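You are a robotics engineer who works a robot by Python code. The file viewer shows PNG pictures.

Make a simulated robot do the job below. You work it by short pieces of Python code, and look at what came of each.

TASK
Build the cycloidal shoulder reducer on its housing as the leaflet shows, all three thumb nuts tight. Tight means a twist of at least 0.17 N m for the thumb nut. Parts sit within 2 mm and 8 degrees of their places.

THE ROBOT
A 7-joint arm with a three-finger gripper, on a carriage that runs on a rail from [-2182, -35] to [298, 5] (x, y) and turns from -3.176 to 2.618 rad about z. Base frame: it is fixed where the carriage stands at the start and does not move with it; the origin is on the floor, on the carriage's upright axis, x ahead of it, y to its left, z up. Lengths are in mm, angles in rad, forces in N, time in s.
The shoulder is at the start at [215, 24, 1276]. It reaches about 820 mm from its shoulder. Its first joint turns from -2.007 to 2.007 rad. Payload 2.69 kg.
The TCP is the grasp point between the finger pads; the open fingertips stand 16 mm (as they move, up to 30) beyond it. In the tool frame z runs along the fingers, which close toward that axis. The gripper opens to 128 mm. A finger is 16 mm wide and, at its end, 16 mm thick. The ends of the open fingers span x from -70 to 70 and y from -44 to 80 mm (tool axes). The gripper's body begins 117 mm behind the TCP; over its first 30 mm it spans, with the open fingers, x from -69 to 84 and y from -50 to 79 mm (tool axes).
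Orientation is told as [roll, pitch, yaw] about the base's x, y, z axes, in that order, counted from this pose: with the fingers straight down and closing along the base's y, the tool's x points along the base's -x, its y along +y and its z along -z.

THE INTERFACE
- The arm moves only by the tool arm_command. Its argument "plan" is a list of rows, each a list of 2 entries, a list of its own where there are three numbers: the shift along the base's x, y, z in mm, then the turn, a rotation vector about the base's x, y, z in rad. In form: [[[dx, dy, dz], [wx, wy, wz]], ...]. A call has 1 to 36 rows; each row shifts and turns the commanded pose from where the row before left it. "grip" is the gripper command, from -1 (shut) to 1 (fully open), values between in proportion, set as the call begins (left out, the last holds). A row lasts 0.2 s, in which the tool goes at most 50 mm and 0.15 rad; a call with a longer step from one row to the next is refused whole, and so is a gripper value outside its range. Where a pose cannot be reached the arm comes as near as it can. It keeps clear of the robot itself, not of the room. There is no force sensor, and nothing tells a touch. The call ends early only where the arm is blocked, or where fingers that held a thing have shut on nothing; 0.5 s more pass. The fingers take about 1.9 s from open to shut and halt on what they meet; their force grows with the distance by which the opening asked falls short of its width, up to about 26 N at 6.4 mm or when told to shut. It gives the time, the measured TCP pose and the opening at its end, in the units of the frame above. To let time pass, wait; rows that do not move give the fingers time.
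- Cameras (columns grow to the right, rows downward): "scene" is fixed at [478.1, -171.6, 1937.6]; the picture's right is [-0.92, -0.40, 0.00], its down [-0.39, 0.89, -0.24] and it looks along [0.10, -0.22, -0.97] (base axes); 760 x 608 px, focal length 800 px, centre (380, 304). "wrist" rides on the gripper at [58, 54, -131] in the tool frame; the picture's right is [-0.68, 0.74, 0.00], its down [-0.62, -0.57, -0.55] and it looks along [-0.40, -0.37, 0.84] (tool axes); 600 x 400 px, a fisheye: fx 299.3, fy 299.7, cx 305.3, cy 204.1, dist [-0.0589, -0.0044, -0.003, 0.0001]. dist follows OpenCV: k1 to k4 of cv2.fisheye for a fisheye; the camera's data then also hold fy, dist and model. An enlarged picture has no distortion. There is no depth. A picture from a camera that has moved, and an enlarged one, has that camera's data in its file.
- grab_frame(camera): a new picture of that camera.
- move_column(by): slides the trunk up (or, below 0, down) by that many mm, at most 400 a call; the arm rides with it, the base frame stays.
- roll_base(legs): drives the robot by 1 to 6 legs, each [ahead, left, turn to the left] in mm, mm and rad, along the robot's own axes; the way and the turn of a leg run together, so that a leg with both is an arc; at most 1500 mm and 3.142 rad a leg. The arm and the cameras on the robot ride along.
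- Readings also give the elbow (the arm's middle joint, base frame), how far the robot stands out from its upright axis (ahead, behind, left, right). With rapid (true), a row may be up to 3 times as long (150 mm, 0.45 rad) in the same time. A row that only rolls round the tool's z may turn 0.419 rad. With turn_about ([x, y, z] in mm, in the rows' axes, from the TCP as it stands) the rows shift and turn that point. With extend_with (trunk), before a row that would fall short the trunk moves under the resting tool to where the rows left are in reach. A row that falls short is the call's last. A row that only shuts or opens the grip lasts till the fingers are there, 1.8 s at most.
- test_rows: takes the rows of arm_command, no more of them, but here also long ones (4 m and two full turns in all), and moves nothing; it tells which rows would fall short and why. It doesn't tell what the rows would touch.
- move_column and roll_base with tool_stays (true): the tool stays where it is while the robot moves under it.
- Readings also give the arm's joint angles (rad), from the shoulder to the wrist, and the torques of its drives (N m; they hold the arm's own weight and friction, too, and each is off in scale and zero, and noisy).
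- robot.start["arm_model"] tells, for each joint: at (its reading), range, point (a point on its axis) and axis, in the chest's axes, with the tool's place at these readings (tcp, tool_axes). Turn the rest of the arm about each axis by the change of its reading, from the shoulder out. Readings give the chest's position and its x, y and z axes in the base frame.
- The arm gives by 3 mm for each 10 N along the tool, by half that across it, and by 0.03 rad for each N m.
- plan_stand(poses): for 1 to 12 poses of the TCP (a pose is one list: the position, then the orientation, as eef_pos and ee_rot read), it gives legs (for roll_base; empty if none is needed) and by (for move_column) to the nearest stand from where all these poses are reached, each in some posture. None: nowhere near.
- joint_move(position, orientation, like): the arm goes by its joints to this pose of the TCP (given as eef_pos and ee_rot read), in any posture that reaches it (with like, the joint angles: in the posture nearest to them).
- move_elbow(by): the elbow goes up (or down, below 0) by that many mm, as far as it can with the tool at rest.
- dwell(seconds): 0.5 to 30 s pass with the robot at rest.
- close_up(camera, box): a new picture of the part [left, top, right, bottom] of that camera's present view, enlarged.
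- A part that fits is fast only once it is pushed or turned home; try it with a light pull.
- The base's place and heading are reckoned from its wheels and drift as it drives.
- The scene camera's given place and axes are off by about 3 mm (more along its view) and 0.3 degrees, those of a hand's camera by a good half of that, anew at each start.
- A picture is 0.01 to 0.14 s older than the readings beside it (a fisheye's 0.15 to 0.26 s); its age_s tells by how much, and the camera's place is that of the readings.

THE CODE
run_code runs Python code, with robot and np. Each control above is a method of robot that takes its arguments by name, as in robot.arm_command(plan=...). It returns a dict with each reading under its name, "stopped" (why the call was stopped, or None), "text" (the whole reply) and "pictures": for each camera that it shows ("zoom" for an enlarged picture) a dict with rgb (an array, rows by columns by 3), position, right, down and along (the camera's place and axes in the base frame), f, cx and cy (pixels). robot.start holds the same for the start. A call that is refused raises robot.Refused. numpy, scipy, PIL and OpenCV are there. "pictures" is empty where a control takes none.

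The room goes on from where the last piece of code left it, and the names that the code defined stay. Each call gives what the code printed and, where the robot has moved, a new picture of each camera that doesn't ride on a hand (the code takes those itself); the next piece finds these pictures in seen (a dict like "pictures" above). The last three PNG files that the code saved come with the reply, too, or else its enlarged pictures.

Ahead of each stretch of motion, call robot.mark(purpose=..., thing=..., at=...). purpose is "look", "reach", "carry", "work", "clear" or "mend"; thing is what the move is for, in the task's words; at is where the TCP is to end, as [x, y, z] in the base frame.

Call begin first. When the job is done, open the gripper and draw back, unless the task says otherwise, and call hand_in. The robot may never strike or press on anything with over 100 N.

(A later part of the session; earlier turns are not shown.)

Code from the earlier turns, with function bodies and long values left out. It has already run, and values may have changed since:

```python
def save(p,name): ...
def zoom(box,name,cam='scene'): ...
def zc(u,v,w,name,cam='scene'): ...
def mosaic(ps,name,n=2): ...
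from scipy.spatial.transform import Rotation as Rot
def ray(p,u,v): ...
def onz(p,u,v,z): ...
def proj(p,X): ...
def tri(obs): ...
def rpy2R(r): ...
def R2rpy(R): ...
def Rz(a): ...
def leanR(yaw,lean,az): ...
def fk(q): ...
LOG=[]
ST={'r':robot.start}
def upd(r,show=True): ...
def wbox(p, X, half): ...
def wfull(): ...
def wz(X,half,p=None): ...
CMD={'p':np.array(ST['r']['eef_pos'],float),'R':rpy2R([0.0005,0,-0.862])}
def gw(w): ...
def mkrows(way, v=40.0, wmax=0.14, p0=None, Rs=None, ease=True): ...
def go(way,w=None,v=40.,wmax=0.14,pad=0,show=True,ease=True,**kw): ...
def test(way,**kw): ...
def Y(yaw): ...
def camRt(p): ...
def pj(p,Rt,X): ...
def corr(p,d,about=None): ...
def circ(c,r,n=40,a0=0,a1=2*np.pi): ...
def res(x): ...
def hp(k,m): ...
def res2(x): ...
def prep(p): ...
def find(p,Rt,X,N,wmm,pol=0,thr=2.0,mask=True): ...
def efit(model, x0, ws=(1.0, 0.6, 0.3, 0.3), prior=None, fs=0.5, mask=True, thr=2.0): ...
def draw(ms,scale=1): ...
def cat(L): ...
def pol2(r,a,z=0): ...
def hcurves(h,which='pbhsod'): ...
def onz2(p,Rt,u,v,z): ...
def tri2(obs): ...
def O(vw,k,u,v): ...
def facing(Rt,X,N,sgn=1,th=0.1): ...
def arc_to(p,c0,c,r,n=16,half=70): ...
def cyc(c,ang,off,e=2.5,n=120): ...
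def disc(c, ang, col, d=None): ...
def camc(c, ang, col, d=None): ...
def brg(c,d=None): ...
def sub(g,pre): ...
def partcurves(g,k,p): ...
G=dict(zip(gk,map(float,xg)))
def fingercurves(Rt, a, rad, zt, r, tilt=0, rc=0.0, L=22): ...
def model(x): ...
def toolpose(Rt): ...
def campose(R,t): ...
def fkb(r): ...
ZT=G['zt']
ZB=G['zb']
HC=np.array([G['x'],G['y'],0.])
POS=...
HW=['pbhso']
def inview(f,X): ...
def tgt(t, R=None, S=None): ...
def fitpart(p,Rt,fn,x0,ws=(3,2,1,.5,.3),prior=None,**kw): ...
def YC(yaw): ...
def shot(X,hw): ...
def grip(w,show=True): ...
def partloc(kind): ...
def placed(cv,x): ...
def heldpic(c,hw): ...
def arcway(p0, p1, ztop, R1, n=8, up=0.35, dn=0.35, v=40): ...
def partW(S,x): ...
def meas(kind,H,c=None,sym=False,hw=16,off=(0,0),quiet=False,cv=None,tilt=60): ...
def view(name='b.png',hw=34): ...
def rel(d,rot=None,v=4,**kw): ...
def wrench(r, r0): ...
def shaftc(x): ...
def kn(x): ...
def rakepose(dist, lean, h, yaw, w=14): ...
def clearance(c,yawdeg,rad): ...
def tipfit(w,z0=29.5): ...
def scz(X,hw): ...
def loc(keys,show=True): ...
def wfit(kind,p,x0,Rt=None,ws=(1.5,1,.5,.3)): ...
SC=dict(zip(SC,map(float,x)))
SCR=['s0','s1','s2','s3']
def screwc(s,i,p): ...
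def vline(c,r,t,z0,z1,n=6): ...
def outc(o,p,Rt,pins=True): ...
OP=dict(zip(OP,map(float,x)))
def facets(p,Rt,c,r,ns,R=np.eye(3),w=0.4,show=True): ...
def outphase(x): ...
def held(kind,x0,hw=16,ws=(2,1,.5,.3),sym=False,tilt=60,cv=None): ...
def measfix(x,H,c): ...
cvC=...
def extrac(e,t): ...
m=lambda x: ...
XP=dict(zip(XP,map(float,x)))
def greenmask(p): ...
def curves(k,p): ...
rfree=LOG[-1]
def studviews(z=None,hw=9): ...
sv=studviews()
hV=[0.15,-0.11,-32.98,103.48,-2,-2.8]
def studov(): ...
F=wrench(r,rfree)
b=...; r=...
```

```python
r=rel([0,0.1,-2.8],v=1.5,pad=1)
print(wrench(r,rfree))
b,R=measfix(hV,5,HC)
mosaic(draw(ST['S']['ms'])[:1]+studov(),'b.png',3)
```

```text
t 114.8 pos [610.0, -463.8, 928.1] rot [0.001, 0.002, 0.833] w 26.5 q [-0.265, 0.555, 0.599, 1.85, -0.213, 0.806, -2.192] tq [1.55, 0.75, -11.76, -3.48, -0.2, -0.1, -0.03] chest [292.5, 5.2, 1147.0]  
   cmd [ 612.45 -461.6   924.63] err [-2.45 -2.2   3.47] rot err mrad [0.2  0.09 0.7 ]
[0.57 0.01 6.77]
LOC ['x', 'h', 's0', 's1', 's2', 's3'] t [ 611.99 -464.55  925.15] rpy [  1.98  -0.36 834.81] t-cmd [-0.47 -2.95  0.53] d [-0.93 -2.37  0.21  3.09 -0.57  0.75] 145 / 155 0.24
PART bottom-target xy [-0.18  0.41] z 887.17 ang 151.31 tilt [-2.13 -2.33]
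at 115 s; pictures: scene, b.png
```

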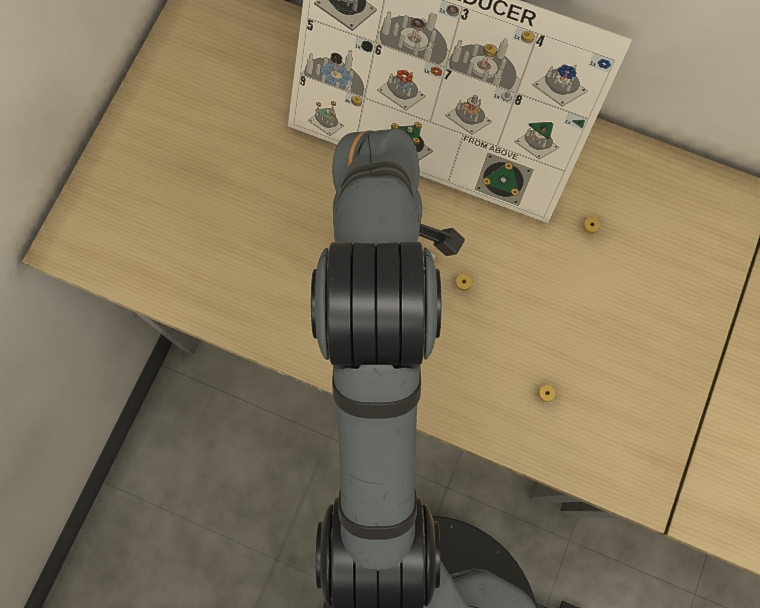

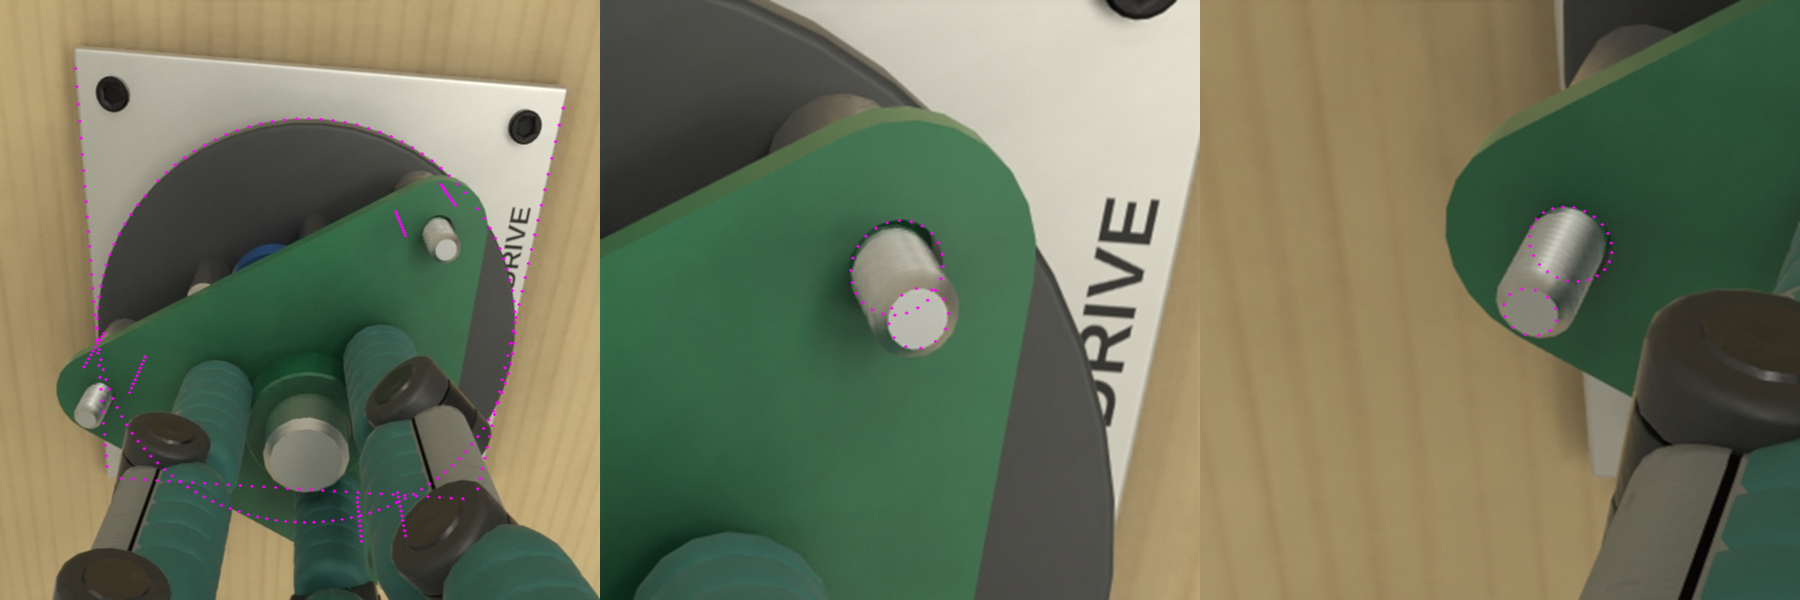

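```python
robot.mark(purpose='clear',thing='cover',at=[612,-464,958])
r=go([(CMD['p']+[0,0,1.5],None,1.0),(CMD['p']+[0,0,34],None,14)],w=40,show=False)
c=np.array([G['Ax'],G['Ay'],ZT]);yg=np.radians(55)
robot.mark(purpose='reach',thing='thumb nut',at=[float(c[0]),float(c[1]),ZT+34.5])
o=np.array([0.0,3.2,1.5])
way=[([604,-465,966],None,25),([545,-486,962],YC(yg)),([505,-500,930],None),(c+[0,0,80]+o,None,28),(c+[0,0,52]+o,None,13)]
test(way+[(c+[0,0,34]+o,None)])
r=go(way,v=38,pad=1)
HW[0]='s'
S=loc(['nutA','x','nutC']+SCR);print(S['t']-c)
save(S['f'],'a.png');mosaic(draw(S['ms'])[:2],'b.png',2)
```

```text
every row is in reach
t 118.9 pos [496.4, -505.8, 872.1] rot [0.0, 0.002, 0.962] w 40.4 q [-0.049, 0.6, 0.712, 1.937, -0.148, 0.571, -2.515] tq [1.85, 0.41, -13.41, -3.76, -0.21, 0.01, 0.01] chest [292.8, 4.9, 1146.9]  
   cmd [ 496.46 -503.92  871.21] err [-0.06 -1.88  0.89] rot err mrad [-0.64 -0.85  4.07]
LOC ['nutA', 'x', 's0', 's1', 's2', 's3'] t [ 496.77 -506.45  869.87] rpy [  0.53  -4.04 962.53] t-cmd [ 0.31 -2.53 -1.34] d [-0.77 -2.22 -0.17  3.48 -4.79  0.79] 161 / 183 0.45
[ 0.31  0.67 52.16]
at 119 s; pictures: scene, a.png, b.png
```

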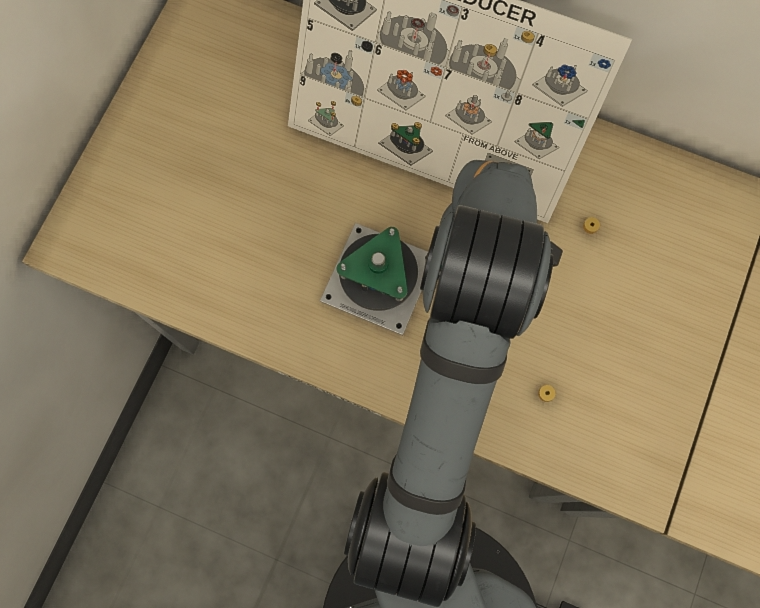

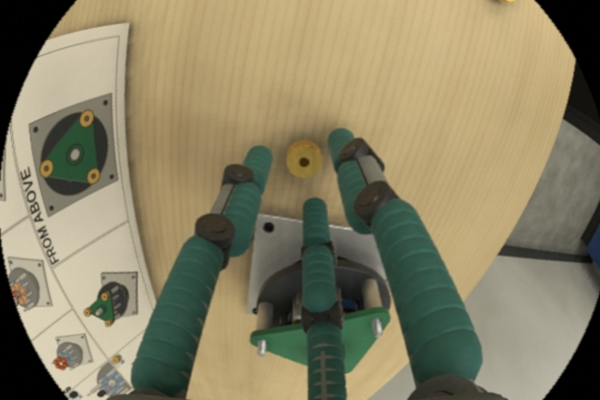

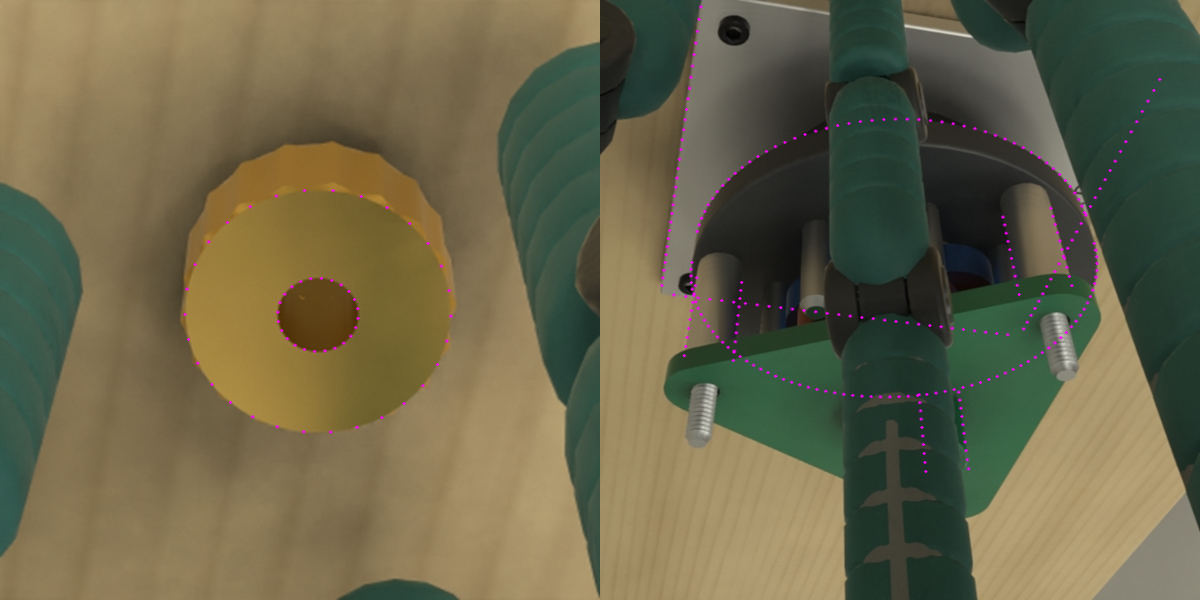

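```python
rel([-0.5,-0.6,-18.3],v=7,pad=1)
S=loc(['nutA','x']+SCR);print(S['t']-c)
if 32<S['t'][2]-ZT<36.5 and np.linalg.norm((S['t']-c)[:2])<3:
    r=grip(17)
    hn=held('nut',[0.25,-0.22,ZT+15-S['t'][2],0,0,0],sym=True)
    mosaic(draw(fitpart.ms),'b.png',1);print(r['text'])
```

```text
t 120.0 pos [496.1, -507.3, 853.3] rot [0.0, 0.001, 0.956] w 40.4 q [-0.096, 0.665, 0.775, 1.906, -0.138, 0.532, -2.524] tq [0.94, 0.79, -14.0, -3.05, -0.22, -0.16, 0.02] chest [294.2, 5.2, 1146.0]  
   cmd [ 495.96 -504.52  852.91] err [ 0.14 -2.78  0.39] rot err mrad [ 0.18 -1.43 -1.93]
LOC ['nutA', 'x', 's0', 's1', 's2', 's3'] t [ 496.59 -509.27  851.33] rpy [  0.56  -5.31 963.53] t-cmd [ 0.62 -4.75 -1.58] d [-2.03 -3.56  0.02  5.44 -3.42  2.92] 154 / 174 0.48
[ 0.12 -2.15 33.62]
t 121.3 pos [496.1, -507.3, 853.2] rot [0.0, 0.001, 0.956] w 22.4 q [-0.096, 0.665, 0.775, 1.906, -0.138, 0.532, -2.524] tq [1.15, 0.86, -14.0, -3.56, -0.17, -0.12, -0.06] chest [294.1, 5.0, 1146.0]  
fit [  0.26  -0.18 -18.9   -0.    -6.22  -3.28] 50 / 52 0.22 sd [0.03 0.03 0.07 0.01 3.32 4.07]
time_s: 121.3
eef_pos: [496.1, -507.3, 853.2]
ee_rot: [0.0, 0.001, 0.956]
grip_width: 22.4
joint angles: [-0.096, 0.665, 0.775, 1.906, -0.138, 0.532, -2.524]
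joint torques: [1.15, 0.86, -14.0, -3.56, -0.17, -0.12, -0.06]
elbow: [477.0, -374.2, 1328.1]
joints allow a turn about the tool's z of: [5.76, -0.524]
trunk travel left (down, up): [-763.0, 227.0]
robot x, y, heading: [295.5, 2.5, -0.865]
stands out: [581.0, 1809.0, 243.0, 2144.0]
chest position: [294.1, 5.0, 1146.0]
chest axes: [[0.651, -0.7591, 0.0], [0.7591, 0.651, 0.0], [0.0, 0.0, 1.0]]
at 121 s; pictures: scene, b.png
```

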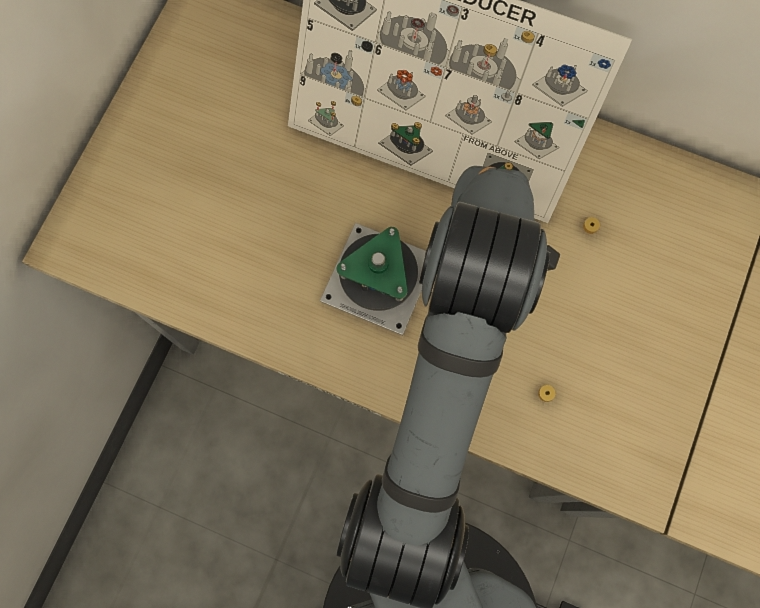

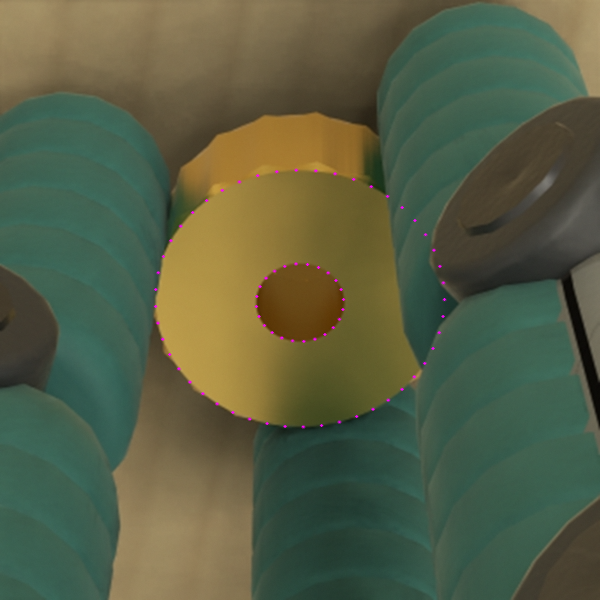

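```python
ps_,RtS=scz(HC+[0,0,ZB+27],62)
CV=dict(x=HC[0],y=HC[1]+0.3,a=31.2,rc=10.,z=G['zo']+5,sx=HC[0],sy=HC[1],sz=ZB+52.4)
def coverc(e,t):
    c=np.array([e['x'],e['y'],e['z']]);L=[];t=np.array(t,float)
    for i in range(3):
        a=e['a']+120*i;L.append(circ(c+pol2(48,a),e['rc'],12,np.radians(a-60),np.radians(a+60)))
        n=pol2(1,a+60);v=pol2(1,a+150);s=np.linspace(-39,39,24)[:,None];L.append((c+n*(24+e['rc'])+s*v,np.tile(n,(24,1))))
    X,N=cat(L);fr=((t-X)*N).sum(1)>0;X[fr,2]-=4.7;X[~fr,2]-=0.15
    return [(X,N,[1,0,0.3]),(*circ([e['sx'],e['sy'],e['sz']],OP['rs'],28),0)]
m=lambda x:[(ps_,RtS,*c) for c in coverc(dict(zip(CV,x)),RtS[1])]
x0=np.array(list(CV.values()));x=efit(m,x0,ws=(2,1,.6,.4),fs=1,prior=lambda x:(x-x0)/[5,5,5,5,.01,5,5,.01],mask=False);CV=dict(zip(CV,map(float,x)));print(CV,x[:2]-HC[:2],x[5:7]-HC[:2],efit.info)
mosaic(draw(m(x)),'c.png',1)
POS['cv']=(HC+[0,0,ZB+30],52)
STUD=[HC+pol2(47.95,G['as_']+120*i) for i in range(3)]
for i in range(3): POS['t%d'%i]=(STUD[i]+[0,0,G['zs']],10)
def curves(k,p):
    if k in('h','x') or (k[0]=='s' and len(k)==2): greenmask(p)
    if k=='h': return hcurves(G,HW[0])
    if k=='x': return extrac(XP,p['position'])
    if k=='cv': return coverc(CV,p['position'])
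    if k[0]=='t' and len(k)==2: return [(*circ(STUD[int(k[1])]+[0,0,G['zs']],G['rs'],24),0)]
    if k[0]=='s' and len(k)==2: return screwc(SC,int(k[1]),p)
    return partcurves(G,k,p)
yaw=np.radians(88);st=STUD[0];ct=st-Rz(yaw)@[0.25,-0.2,0]
robot.mark(purpose='carry',thing='thumb nut',at=[float(st[0]),float(st[1]),930.0])
OFF=np.array([-0.1,3.2,1.2])
way=[([497,-503,885],None),([512,-497,945],YC(1.0)),([560,-477,974],YC(1.2)),([640,-443,974],YC(yaw-0.03)),(ct+[0,0,962]+OFF,YC(yaw),20),(ct+[0,0,946]+OFF,None,8)]
test(way)
r=go(way,v=36,pad=1)
KEYS=['x','cv','t1','t2']+SCR
b,R=meas('nut',15,c=st,sym=True,tilt=10);save(ST['S']['f'],'a.png');mosaic(draw(ST['S']['ms'])[:2]+draw(fitpart.ms),'b.png',3)
```

```text
{'x': 612.0126753125196, 'y': -464.6247130612539, 'a': 31.374638568394225, 'rc': 10.025504181355789, 'z': 891.8380397662324, 'sx': 612.1491841362149, 'sy': -464.78238748151443, 'sz': 917.1479671577649} [-0.31  0.24] [-0.17  0.08] {'n': 66, 'inl': 64, 'med': 0.15, 'sd': array([0.03, 0.03, 0.04, 0.02, 0.01, 0.03, 0.03, 0.01])}
every row is in reach
t 124.0 pos [652.1, -439.5, 947.6] rot [0.003, -0.002, 1.535] w 22.4 q [-0.215, 0.351, 0.538, 1.857, -0.232, 0.873, -2.759] tq [1.57, -0.02, -13.28, -5.03, -0.24, 0.05, -0.08] chest [294.2, 5.0, 1146.0]  
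   cmd [ 653.1  -437.18  947.2 ] err [-1.   -2.32  0.4 ] rot err mrad [3.11 0.92 1.11]
LOC ['x', 'cv', 't1', 't2', 's0', 's1', 's3'] t [ 653.66 -439.68  945.89] rpy [   4.25   -2.04 1529.37] t-cmd [ 0.57 -2.5  -1.31] d [-0.24 -1.69  0.37  3.59  0.26 -6.39] 272 / 300 0.31
fit [  0.26  -0.19 -18.83   0.    -2.17  -3.98] 43 / 51 0.27 sd [0.03 0.03 0.07 0.01 3.41 3.85]
PART bottom-target xy [0.36 0.84] z 912.06 ang 87.63 tilt [ 1.83 -6.09]
at 124 s; pictures: scene, c.png, a.png, b.png
```

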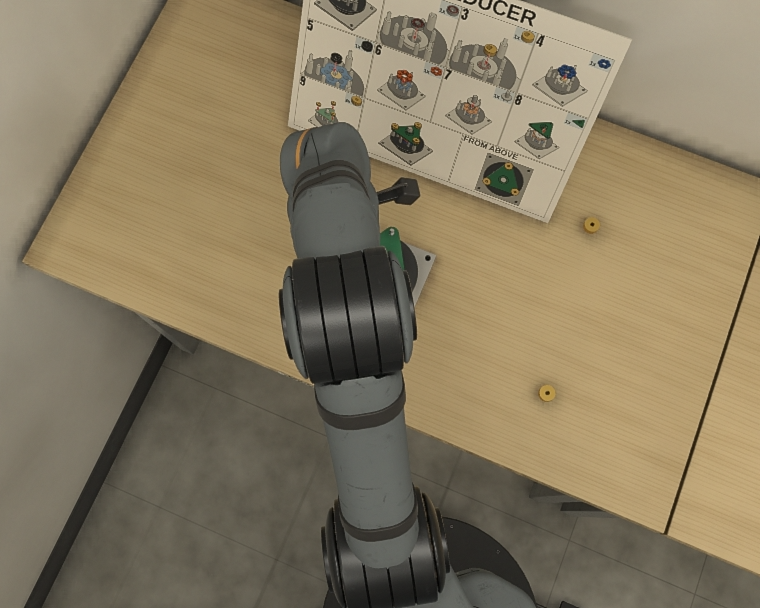

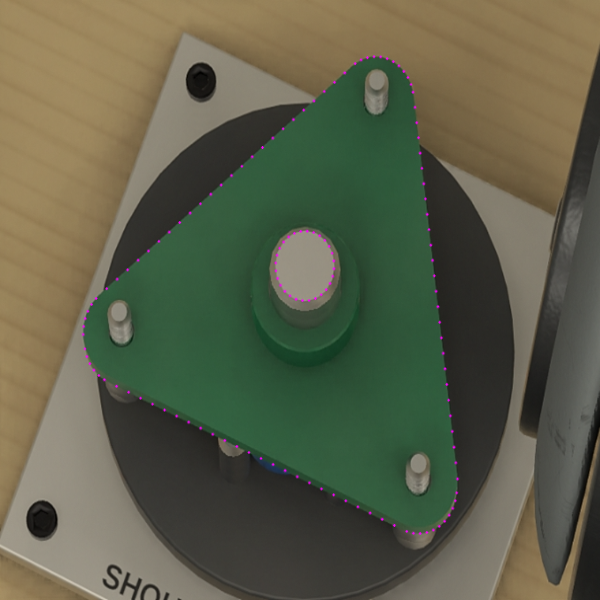

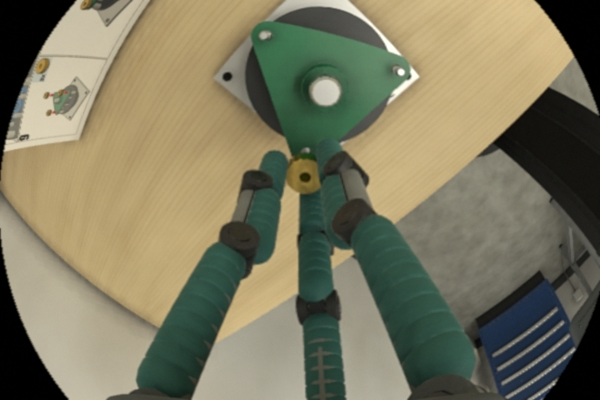

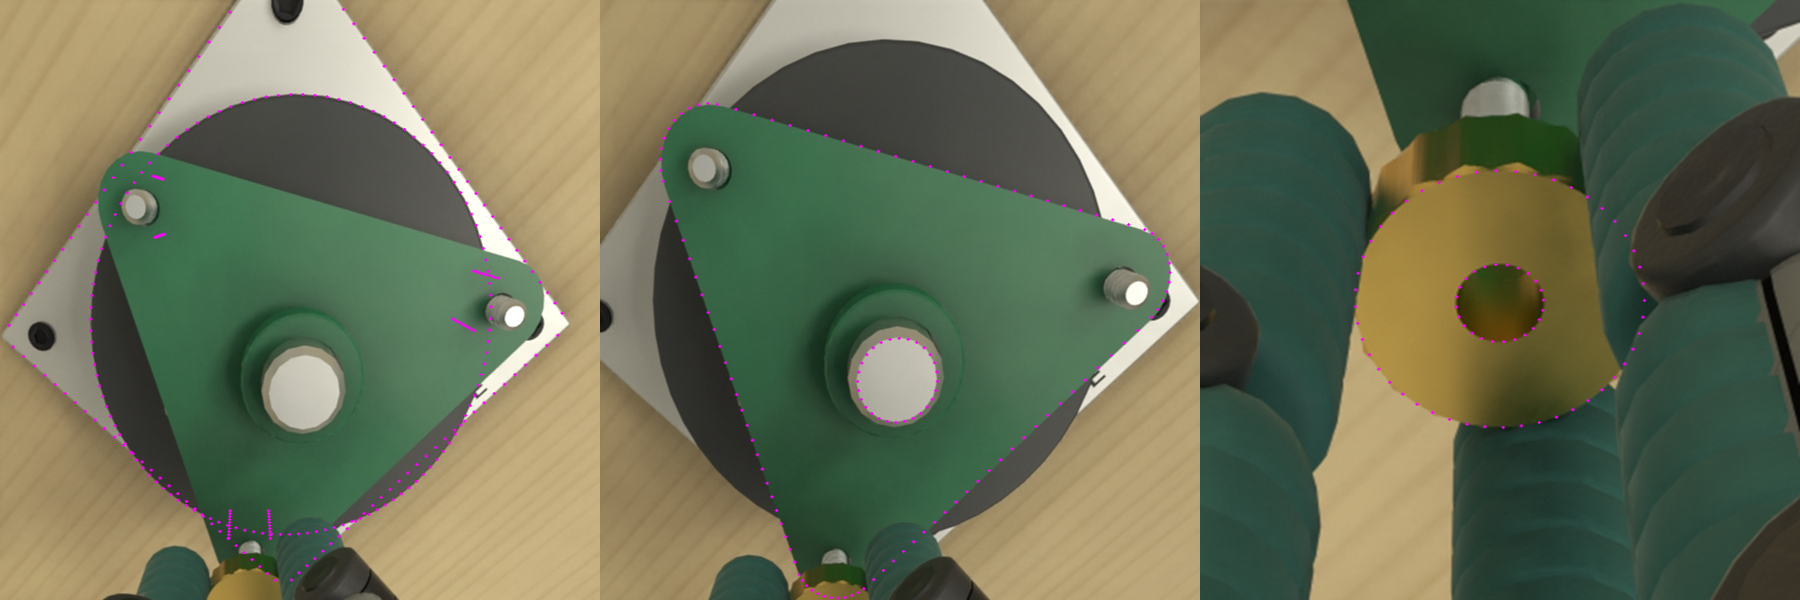

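```python
hN=[0.26,-0.19,-18.85,0,0,0];rfree=LOG[-1]
r=rel([-0.3,-0.7,-6.5],v=3.3,pad=1)
print(wrench(r,rfree))
b,R=measfix(hN,15,st);mosaic(draw(ST['S']['ms'])[1:2]+[heldpic(hN,16)],'b.png',2)
```

```text
t 125.0 pos [654.1, -440.7, 940.5] rot [0.003, -0.002, 1.537] w 22.4 q [-0.215, 0.351, 0.559, 1.857, -0.225, 0.848, -2.754] tq [1.4, 0.79, -12.78, -4.4, -0.14, -0.08, 0.0] chest [294.1, 5.0, 1146.0]  
   cmd [ 652.8  -437.88  940.7 ] err [ 1.3  -2.82 -0.2 ] rot err mrad [3.11 0.93 3.11]
[-0.27  0.29  2.81]
LOC ['x', 'cv', 't1', 't2', 's0', 's1', 's3'] t [ 654.27 -441.17  938.52] rpy [   4.57   -2.96 1538.19] t-cmd [ 1.47 -3.29 -2.18] d [ 0.51 -3.2  -0.44  2.85  1.11  2.47] 254 / 284 0.32
PART bottom-target xy [ 0.91 -0.67] z 904.67 ang 88.13 tilt [ 4.47 -3.11]
at 125 s; pictures: scene, b.png
```

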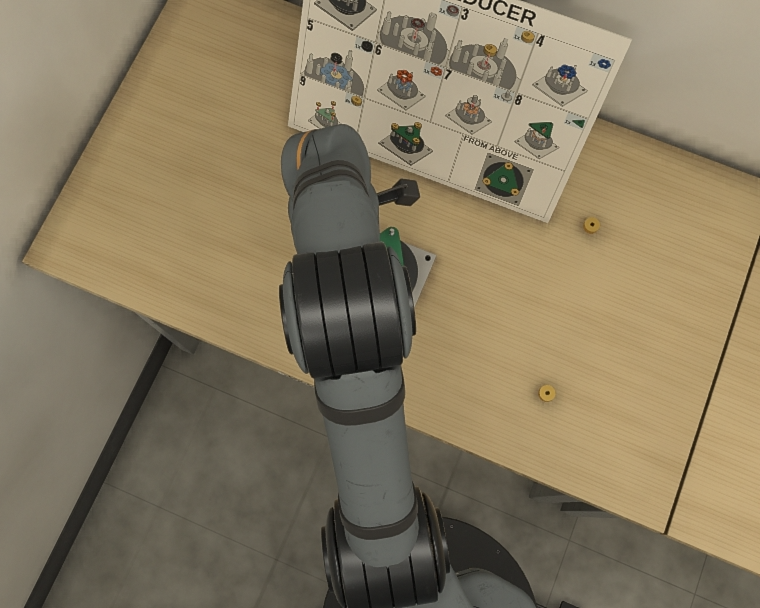

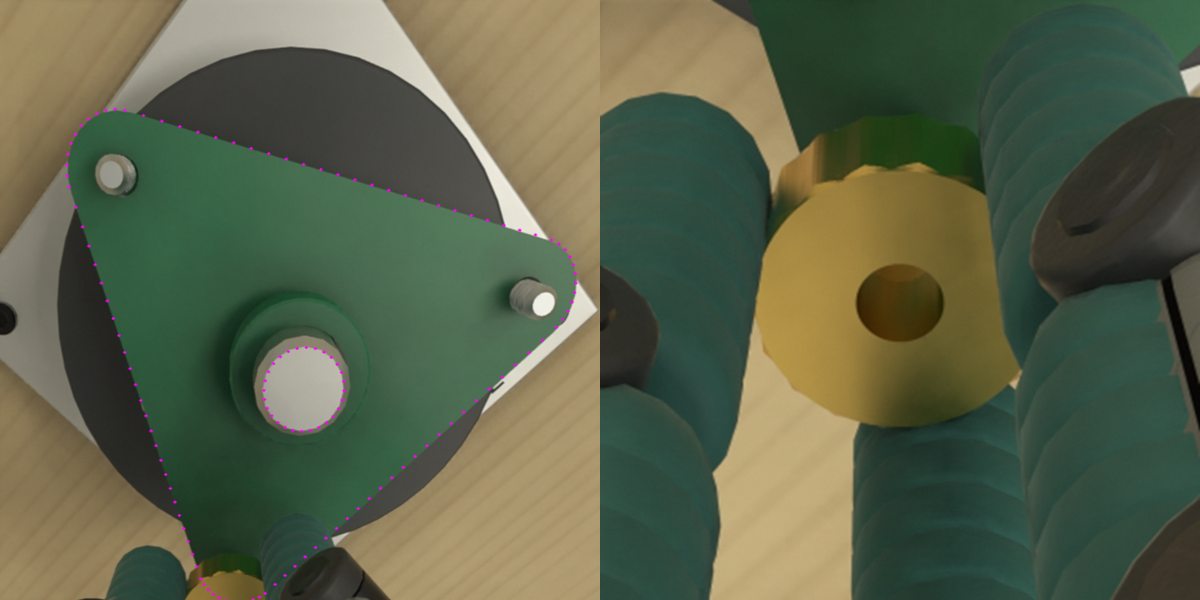

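```python
r=go([(CMD['p']+[-0.6,0.45,-0.4],None,0.8),(CMD['p']+[-0.6,0.45,-3.5],None,1.5)],pad=1)
print(wrench(r,rfree))
b,R=measfix(hN,15,st);hn=held('nut',hN,sym=True);mosaic(draw(ST['S']['ms'])[1:2]+draw(fitpart.ms),'b.png',2)
```

```text
t 126.3 pos [651.3, -438.9, 938.0] rot [0.003, -0.002, 1.535] w 22.4 q [-0.215, 0.354, 0.559, 1.866, -0.222, 0.834, -2.752] tq [0.84, 0.41, -12.44, -4.18, -0.2, -0.1, 0.01] chest [294.2, 5.0, 1146.0]  
   cmd [ 652.2  -437.43  937.2 ] err [-0.9  -1.47  0.8 ] rot err mrad [3.11 0.92 1.11]
[-0.52  0.24  3.99]
LOC ['x', 'cv', 't1', 't2', 's0', 's1', 's3'] t [ 652.95 -440.55  935.88] rpy [   4.53   -3.19 1538.17] t-cmd [ 0.75 -3.12 -1.32] d [ 0.18 -2.61 -0.19  2.77  1.37  0.45] 256 / 283 0.3
PART bottom-target xy [-0.41 -0.04] z 902.03 ang 88.13 tilt [ 4.43 -3.34]
fit [  0.26  -0.19 -18.83   0.    -2.31  -4.66] 44 / 51 0.22 sd [0.03 0.03 0.07 0.01 3.45 4.29]
at 126 s; pictures: scene, b.png
```

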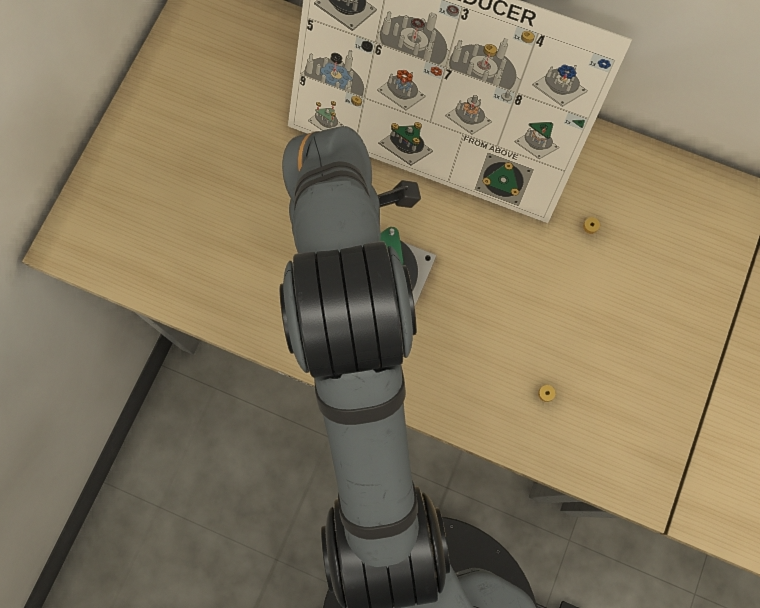

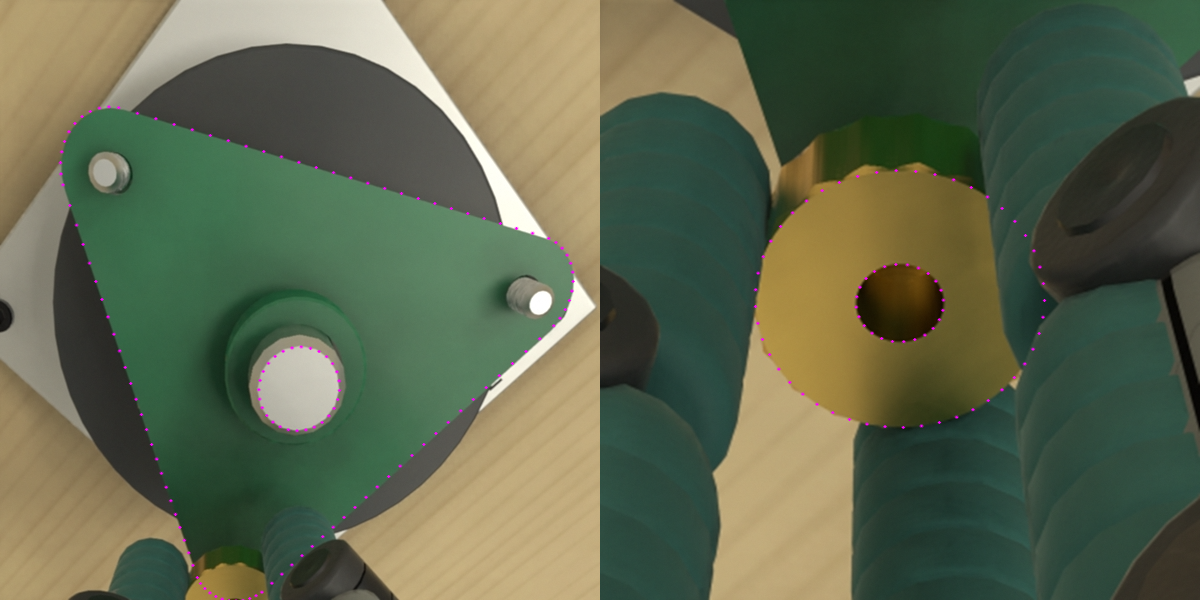

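```python
def avgr(rs): 
    d=dict(rs[-1]);d['joint torques']=np.mean([r['joint torques'] for r in rs],0);return d
rfree=avgr(LOG[-3:-1])
for i in range(3):
    z0=b[2];r=rel([0.15 if i==0 else 0,0,-2.8],v=1.5,pad=1)
    F=wrench(r,rfree);print(F)
    b,R=measfix(hN,15,st)
    if z0-b[2]<1.8 or F[2]>6: break
hn=held('nut',hN,sym=True);mosaic(draw(ST['S']['ms'])[1:2]+draw(fitpart.ms),'b.png',2);print(r['text'])
```

```text
t 127.0 pos [651.7, -439.8, 936.3] rot [0.003, -0.002, 1.535] w 22.4 q [-0.215, 0.354, 0.564, 1.868, -0.22, 0.829, -2.751] tq [1.48, 0.62, -13.01, -5.0, -0.21, -0.1, -0.01] chest [294.1, 5.0, 1146.0]  
   cmd [ 652.35 -437.43  934.4 ] err [-0.65 -2.37  1.9 ] rot err mrad [3.11 0.92 1.11]
[-0.07  0.35 -0.13]
LOC ['x', 'cv', 't1', 't2', 's0', 's1', 's3'] t [ 652.9  -440.44  934.25] rpy [   4.61   -3.11 1538.09] t-cmd [ 0.55 -3.01 -0.15] d [-0.06 -2.59  0.18  2.22  0.73  0.37] 254 / 283 0.31
PART bottom-target xy [-0.46  0.06] z 900.4 ang 88.13 tilt [ 4.5  -3.26]
fit [  0.26  -0.2  -18.84   0.    -2.06  -5.33] 44 / 51 0.21 sd [0.03 0.03 0.07 0.01 3.32 4.04]
time_s: 127.0
eef_pos: [651.7, -439.8, 936.3]
ee_rot: [0.003, -0.002, 1.535]
grip_width: 22.4
joint angles: [-0.215, 0.354, 0.564, 1.868, -0.22, 0.829, -2.751]
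joint torques: [1.48, 0.62, -13.01, -5.0, -0.21, -0.1, -0.01]
elbow: [556.0, -291.5, 1370.0]
joints allow a turn about the tool's z of: [6.109, -0.349]
trunk travel left (down, up): [-763.0, 227.0]
robot x, y, heading: [295.5, 2.5, -0.865]
stands out: [642.0, 1809.0, 243.0, 2144.0]
chest position: [294.1, 5.0, 1146.0]
chest axes: [[0.651, -0.7591, 0.0], [0.7591, 0.651, 0.0], [0.0, 0.0, 1.0]]
at 127 s; pictures: scene, b.png
```

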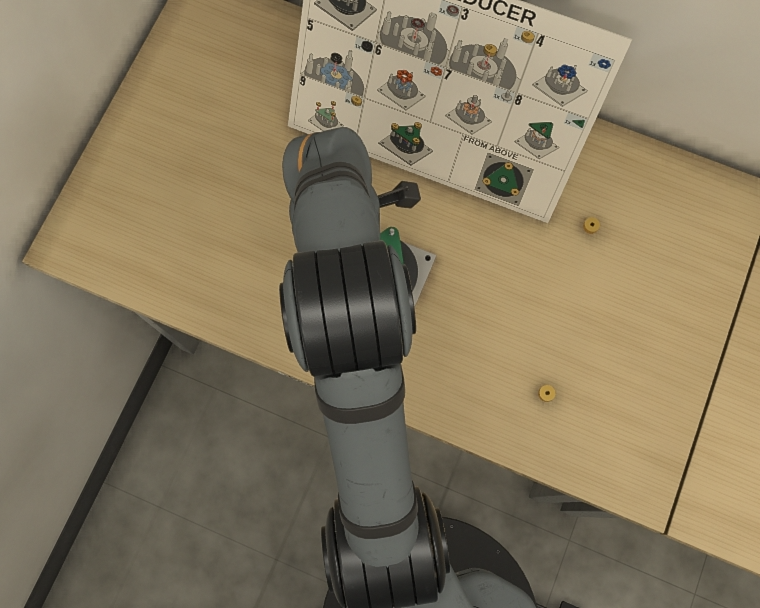

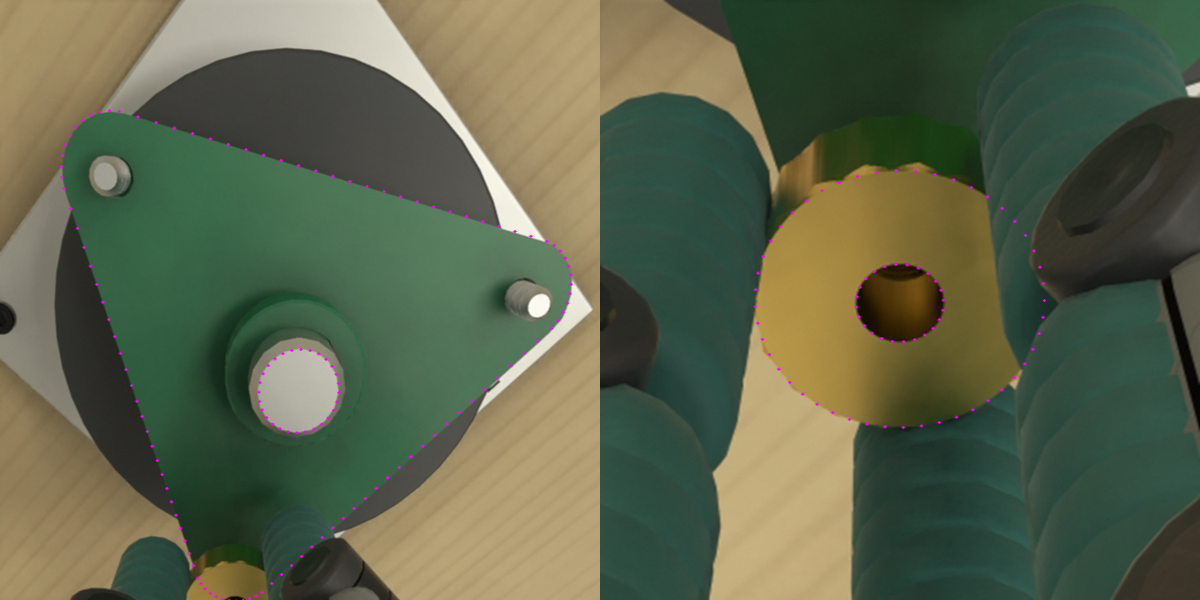

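```python
rfree=avgr(LOG[-4:])
for i in range(3):
    z0=b[2];r=rel([0.15 if i==0 else 0,0,-2.5],v=1.5,pad=1)
    F=wrench(r,rfree);print(F)
    b,R=measfix(hN,15,st)
    if z0-b[2]<1.0 or F[2]>4.5: break
hn=held('nut',hN,sym=True);mosaic(draw(ST['S']['ms'])[1:2]+draw(fitpart.ms),'b.png',2)
```

```text
t 127.7 pos [651.1, -439.9, 933.4] rot [0.003, -0.002, 1.537] w 22.4 q [-0.215, 0.354, 0.569, 1.869, -0.218, 0.819, -2.747] tq [1.41, 0.81, -13.14, -4.32, -0.16, -0.13, -0.01] chest [294.2, 5.0, 1146.0]  
   cmd [ 652.5  -437.43  931.9 ] err [-1.4  -2.47  1.5 ] rot err mrad [3.11 0.93 3.11]
[-0.    0.17  0.54]
LOC ['x', 'cv', 't1', 't2', 's0', 's1', 's3'] t [ 652.96 -440.56  932.54] rpy [   4.4    -2.86 1538.08] t-cmd [ 0.46 -3.13  0.64] d [ 0.07 -2.87  1.28  2.74  1.98  0.94] 258 / 288 0.3
PART bottom-target xy [-0.39 -0.07] z 898.69 ang 88.13 tilt [ 4.3 -3. ]
t 128.4 pos [651.2, -440.0, 931.9] rot [0.002, -0.004, 1.535] w 22.4 q [-0.215, 0.356, 0.574, 1.873, -0.211, 0.81, -2.749] tq [1.89, 1.24, -13.18, -4.19, -0.46, -0.15, -0.04] chest [294.3, 5.1, 1146.0]  
   cmd [ 652.5  -437.43  929.4 ] err [-1.3  -2.57  2.5 ] rot err mrad [ 5.07 -0.15  1.11]
[1.24 0.69 0.42]
LOC ['x', 'cv', 't1', 't2', 's0', 's1', 's3'] t [ 653.14 -440.55  930.18] rpy [   4.     -2.81 1538.66] t-cmd [ 0.65 -3.12  0.78] d [ 0.94 -2.59  2.1   1.82  1.44  1.54] 249 / 283 0.31
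PART bottom-target xy [-0.19 -0.06] z 896.33 ang 88.16 tilt [ 3.91 -2.94]
t 129.1 pos [651.5, -439.7, 931.4] rot [0.0, 0.001, 1.535] w 22.4 q [-0.215, 0.354, 0.578, 1.873, -0.209, 0.805, -2.749] tq [2.62, 1.59, -10.57, -3.58, -0.68, -0.07, 0.09] chest [291.4, 4.9, 1146.0]  
   cmd [ 652.5  -437.43  926.9 ] err [-1.   -2.27  4.5 ] rot err mrad [-0.   -1.96  1.11]
[2.42 1.   5.6 ]
LOC ['x', 'cv', 't1', 't2', 's0', 's1', 's3'] t [ 653.47 -440.29  928.93] rpy [   1.56   -2.98 1538.39] t-cmd [ 0.98 -2.86  2.03] d [ 0.03 -2.33 -0.19  2.38  2.71  0.96] 253 / 287 0.3
PART bottom-target xy [0.22 0.2 ] z 895.08 ang 88.14 tilt [ 1.46 -3.03]
fit [  0.3   -0.15 -19.27  -0.    -5.37  -5.55] 43 / 51 0.32 sd [0.03 0.03 0.07 0.01 3.58 4.53]
at 129 s; pictures: scene, b.png
```

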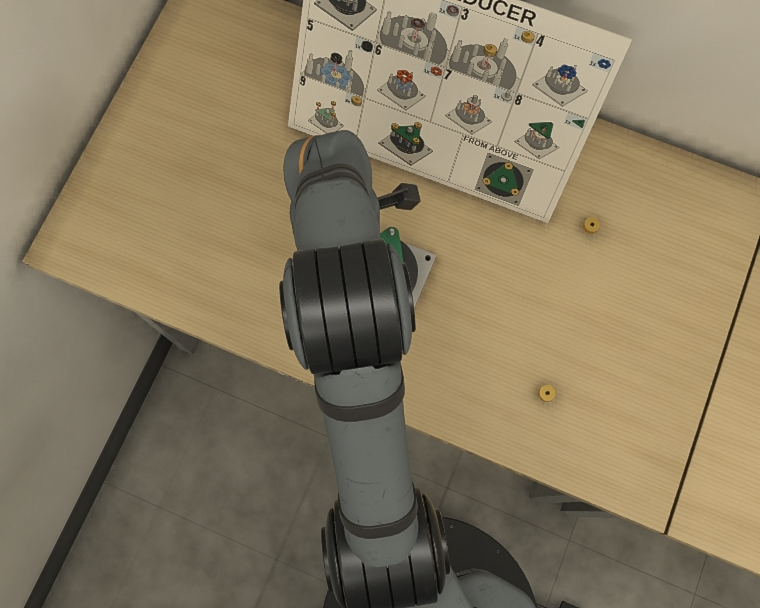

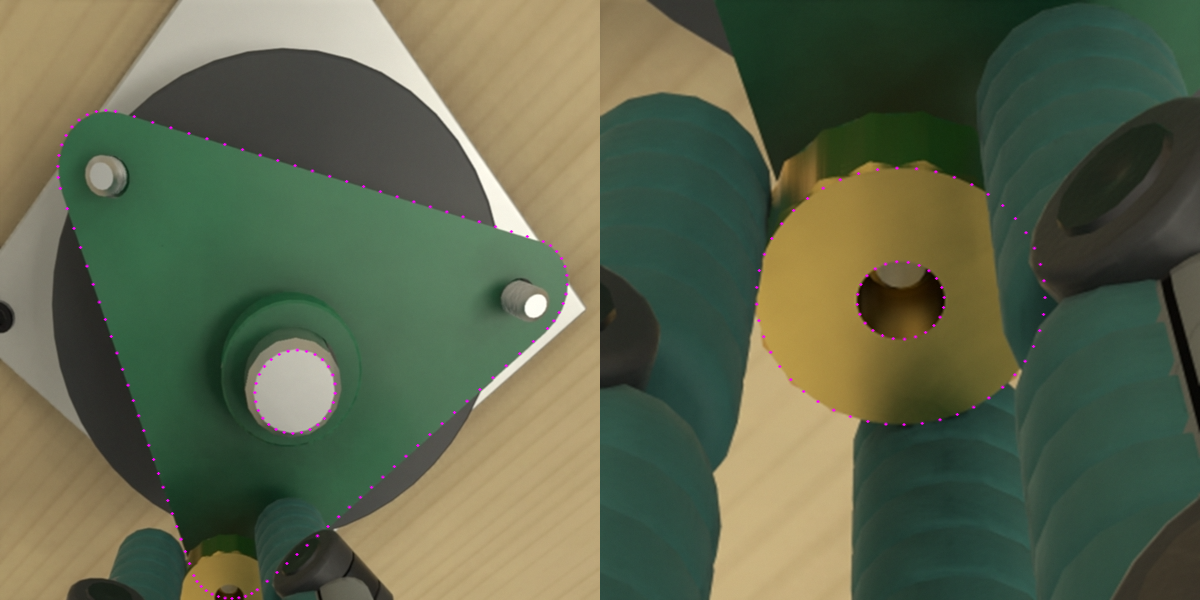

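```python
def roll(a,w=None,step=0.41,dz=0.,pad=0,show=True,pre=0):
    # a>0: about the tool's z (clockwise from above)
    n=max(1,int(np.ceil(abs(a)/step)));z=CMD['R'][:,2].copy()
    rows=[[[0,0,0],[0,0,0]]]*pre+[[[0,0,float(dz/n)],[float(v) for v in z*a/n]]]*n+[[[0,0,0],[0,0,0]]]*pad
    kw={} if w is None else dict(grip=gw(w))
    r=robot.arm_command(plan=rows,**kw);CMD['R']=Rot.from_rotvec(z*a).as_matrix()@CMD['R'];CMD['p']=CMD['p']+[0,0,dz]
    upd(r,show);LOG[-1]['cmd']=(CMD['p'].copy(),CMD['R'].copy())
    if show: print('   err',np.array(r['eef_pos'])-CMD['p'],'rot err mrad',1000*Rot.from_matrix(rpy2R(r['ee_rot'])@CMD['R'].T).as_rotvec())
    if r['stopped']: print(r['text'])
    return r
def nutz():
    S=loc(KEYS);x=held('nut',ST['held'],sym=True,tilt=10);t,R=partW(S,x);print('NUT xy',(t-st)[:2],'gap to cover',round(t[2]-15-CV['z'],2));return t[2]-15-CV['z']
robot.mark(purpose='work',thing='thumb nut',at=[float(st[0]),float(st[1]),926.0])
g=nutz()
r=roll(2.8);print(wrench(r,rfree))
g=nutz();save(ST['S']['f'],'a.png');mosaic(draw(ST['S']['ms'])[:2]+draw(fitpart.ms),'b.png',3)
```

```text
LOC ['x', 'cv', 't1', 't2', 's0', 's1', 's3'] t [ 653.47 -440.29  928.93] rpy [   1.55   -2.99 1538.39] t-cmd [ 0.98 -2.86  2.03] d [ 0.03 -2.33 -0.19  2.39  2.7   0.96] 250 / 284 0.29
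fit [  0.3   -0.14 -19.26  -0.    -6.34  -2.61] 44 / 50 0.31 sd [0.03 0.03 0.07 0.01 3.29 3.84]
NUT xy [0.19 0.19] gap to cover 2.83
t 130.9 pos [653.2, -439.8, 930.0] rot [0.003, 0.006, -1.263] w 22.2 q [-0.559, 0.819, 0.661, 1.7, -0.239, 0.916, -0.101] tq [2.15, 0.99, -12.89, -5.0, -0.35, -0.68, 0.06] chest [291.3, 4.8, 1145.6]  
   err [ 0.7  -2.37  3.1 ] rot err mrad [ 7.63 -3.05  3.1 ]
[-0.08  2.28  2.02]
LOC ['x', 'cv', 't1', 't2', 's0', 's1', 's2', 's3'] t [ 650.48 -438.04  928.37] rpy [    0.24    -5.54 -1247.54] t-cmd [-2.02 -0.61  1.47] d [-2.76  3.49 -0.98 -9.52 -0.64 15.13] 43 / 57 0.47
fit [  0.29  -0.15 -19.11  -0.    -7.11  -9.18] 48 / 52 0.25 sd [0.03 0.03 0.07 0.01 3.22 3.3 ]
NUT xy [-2.94  1.67] gap to cover 2.42
at 131 s; pictures: scene, a.png, b.png
```

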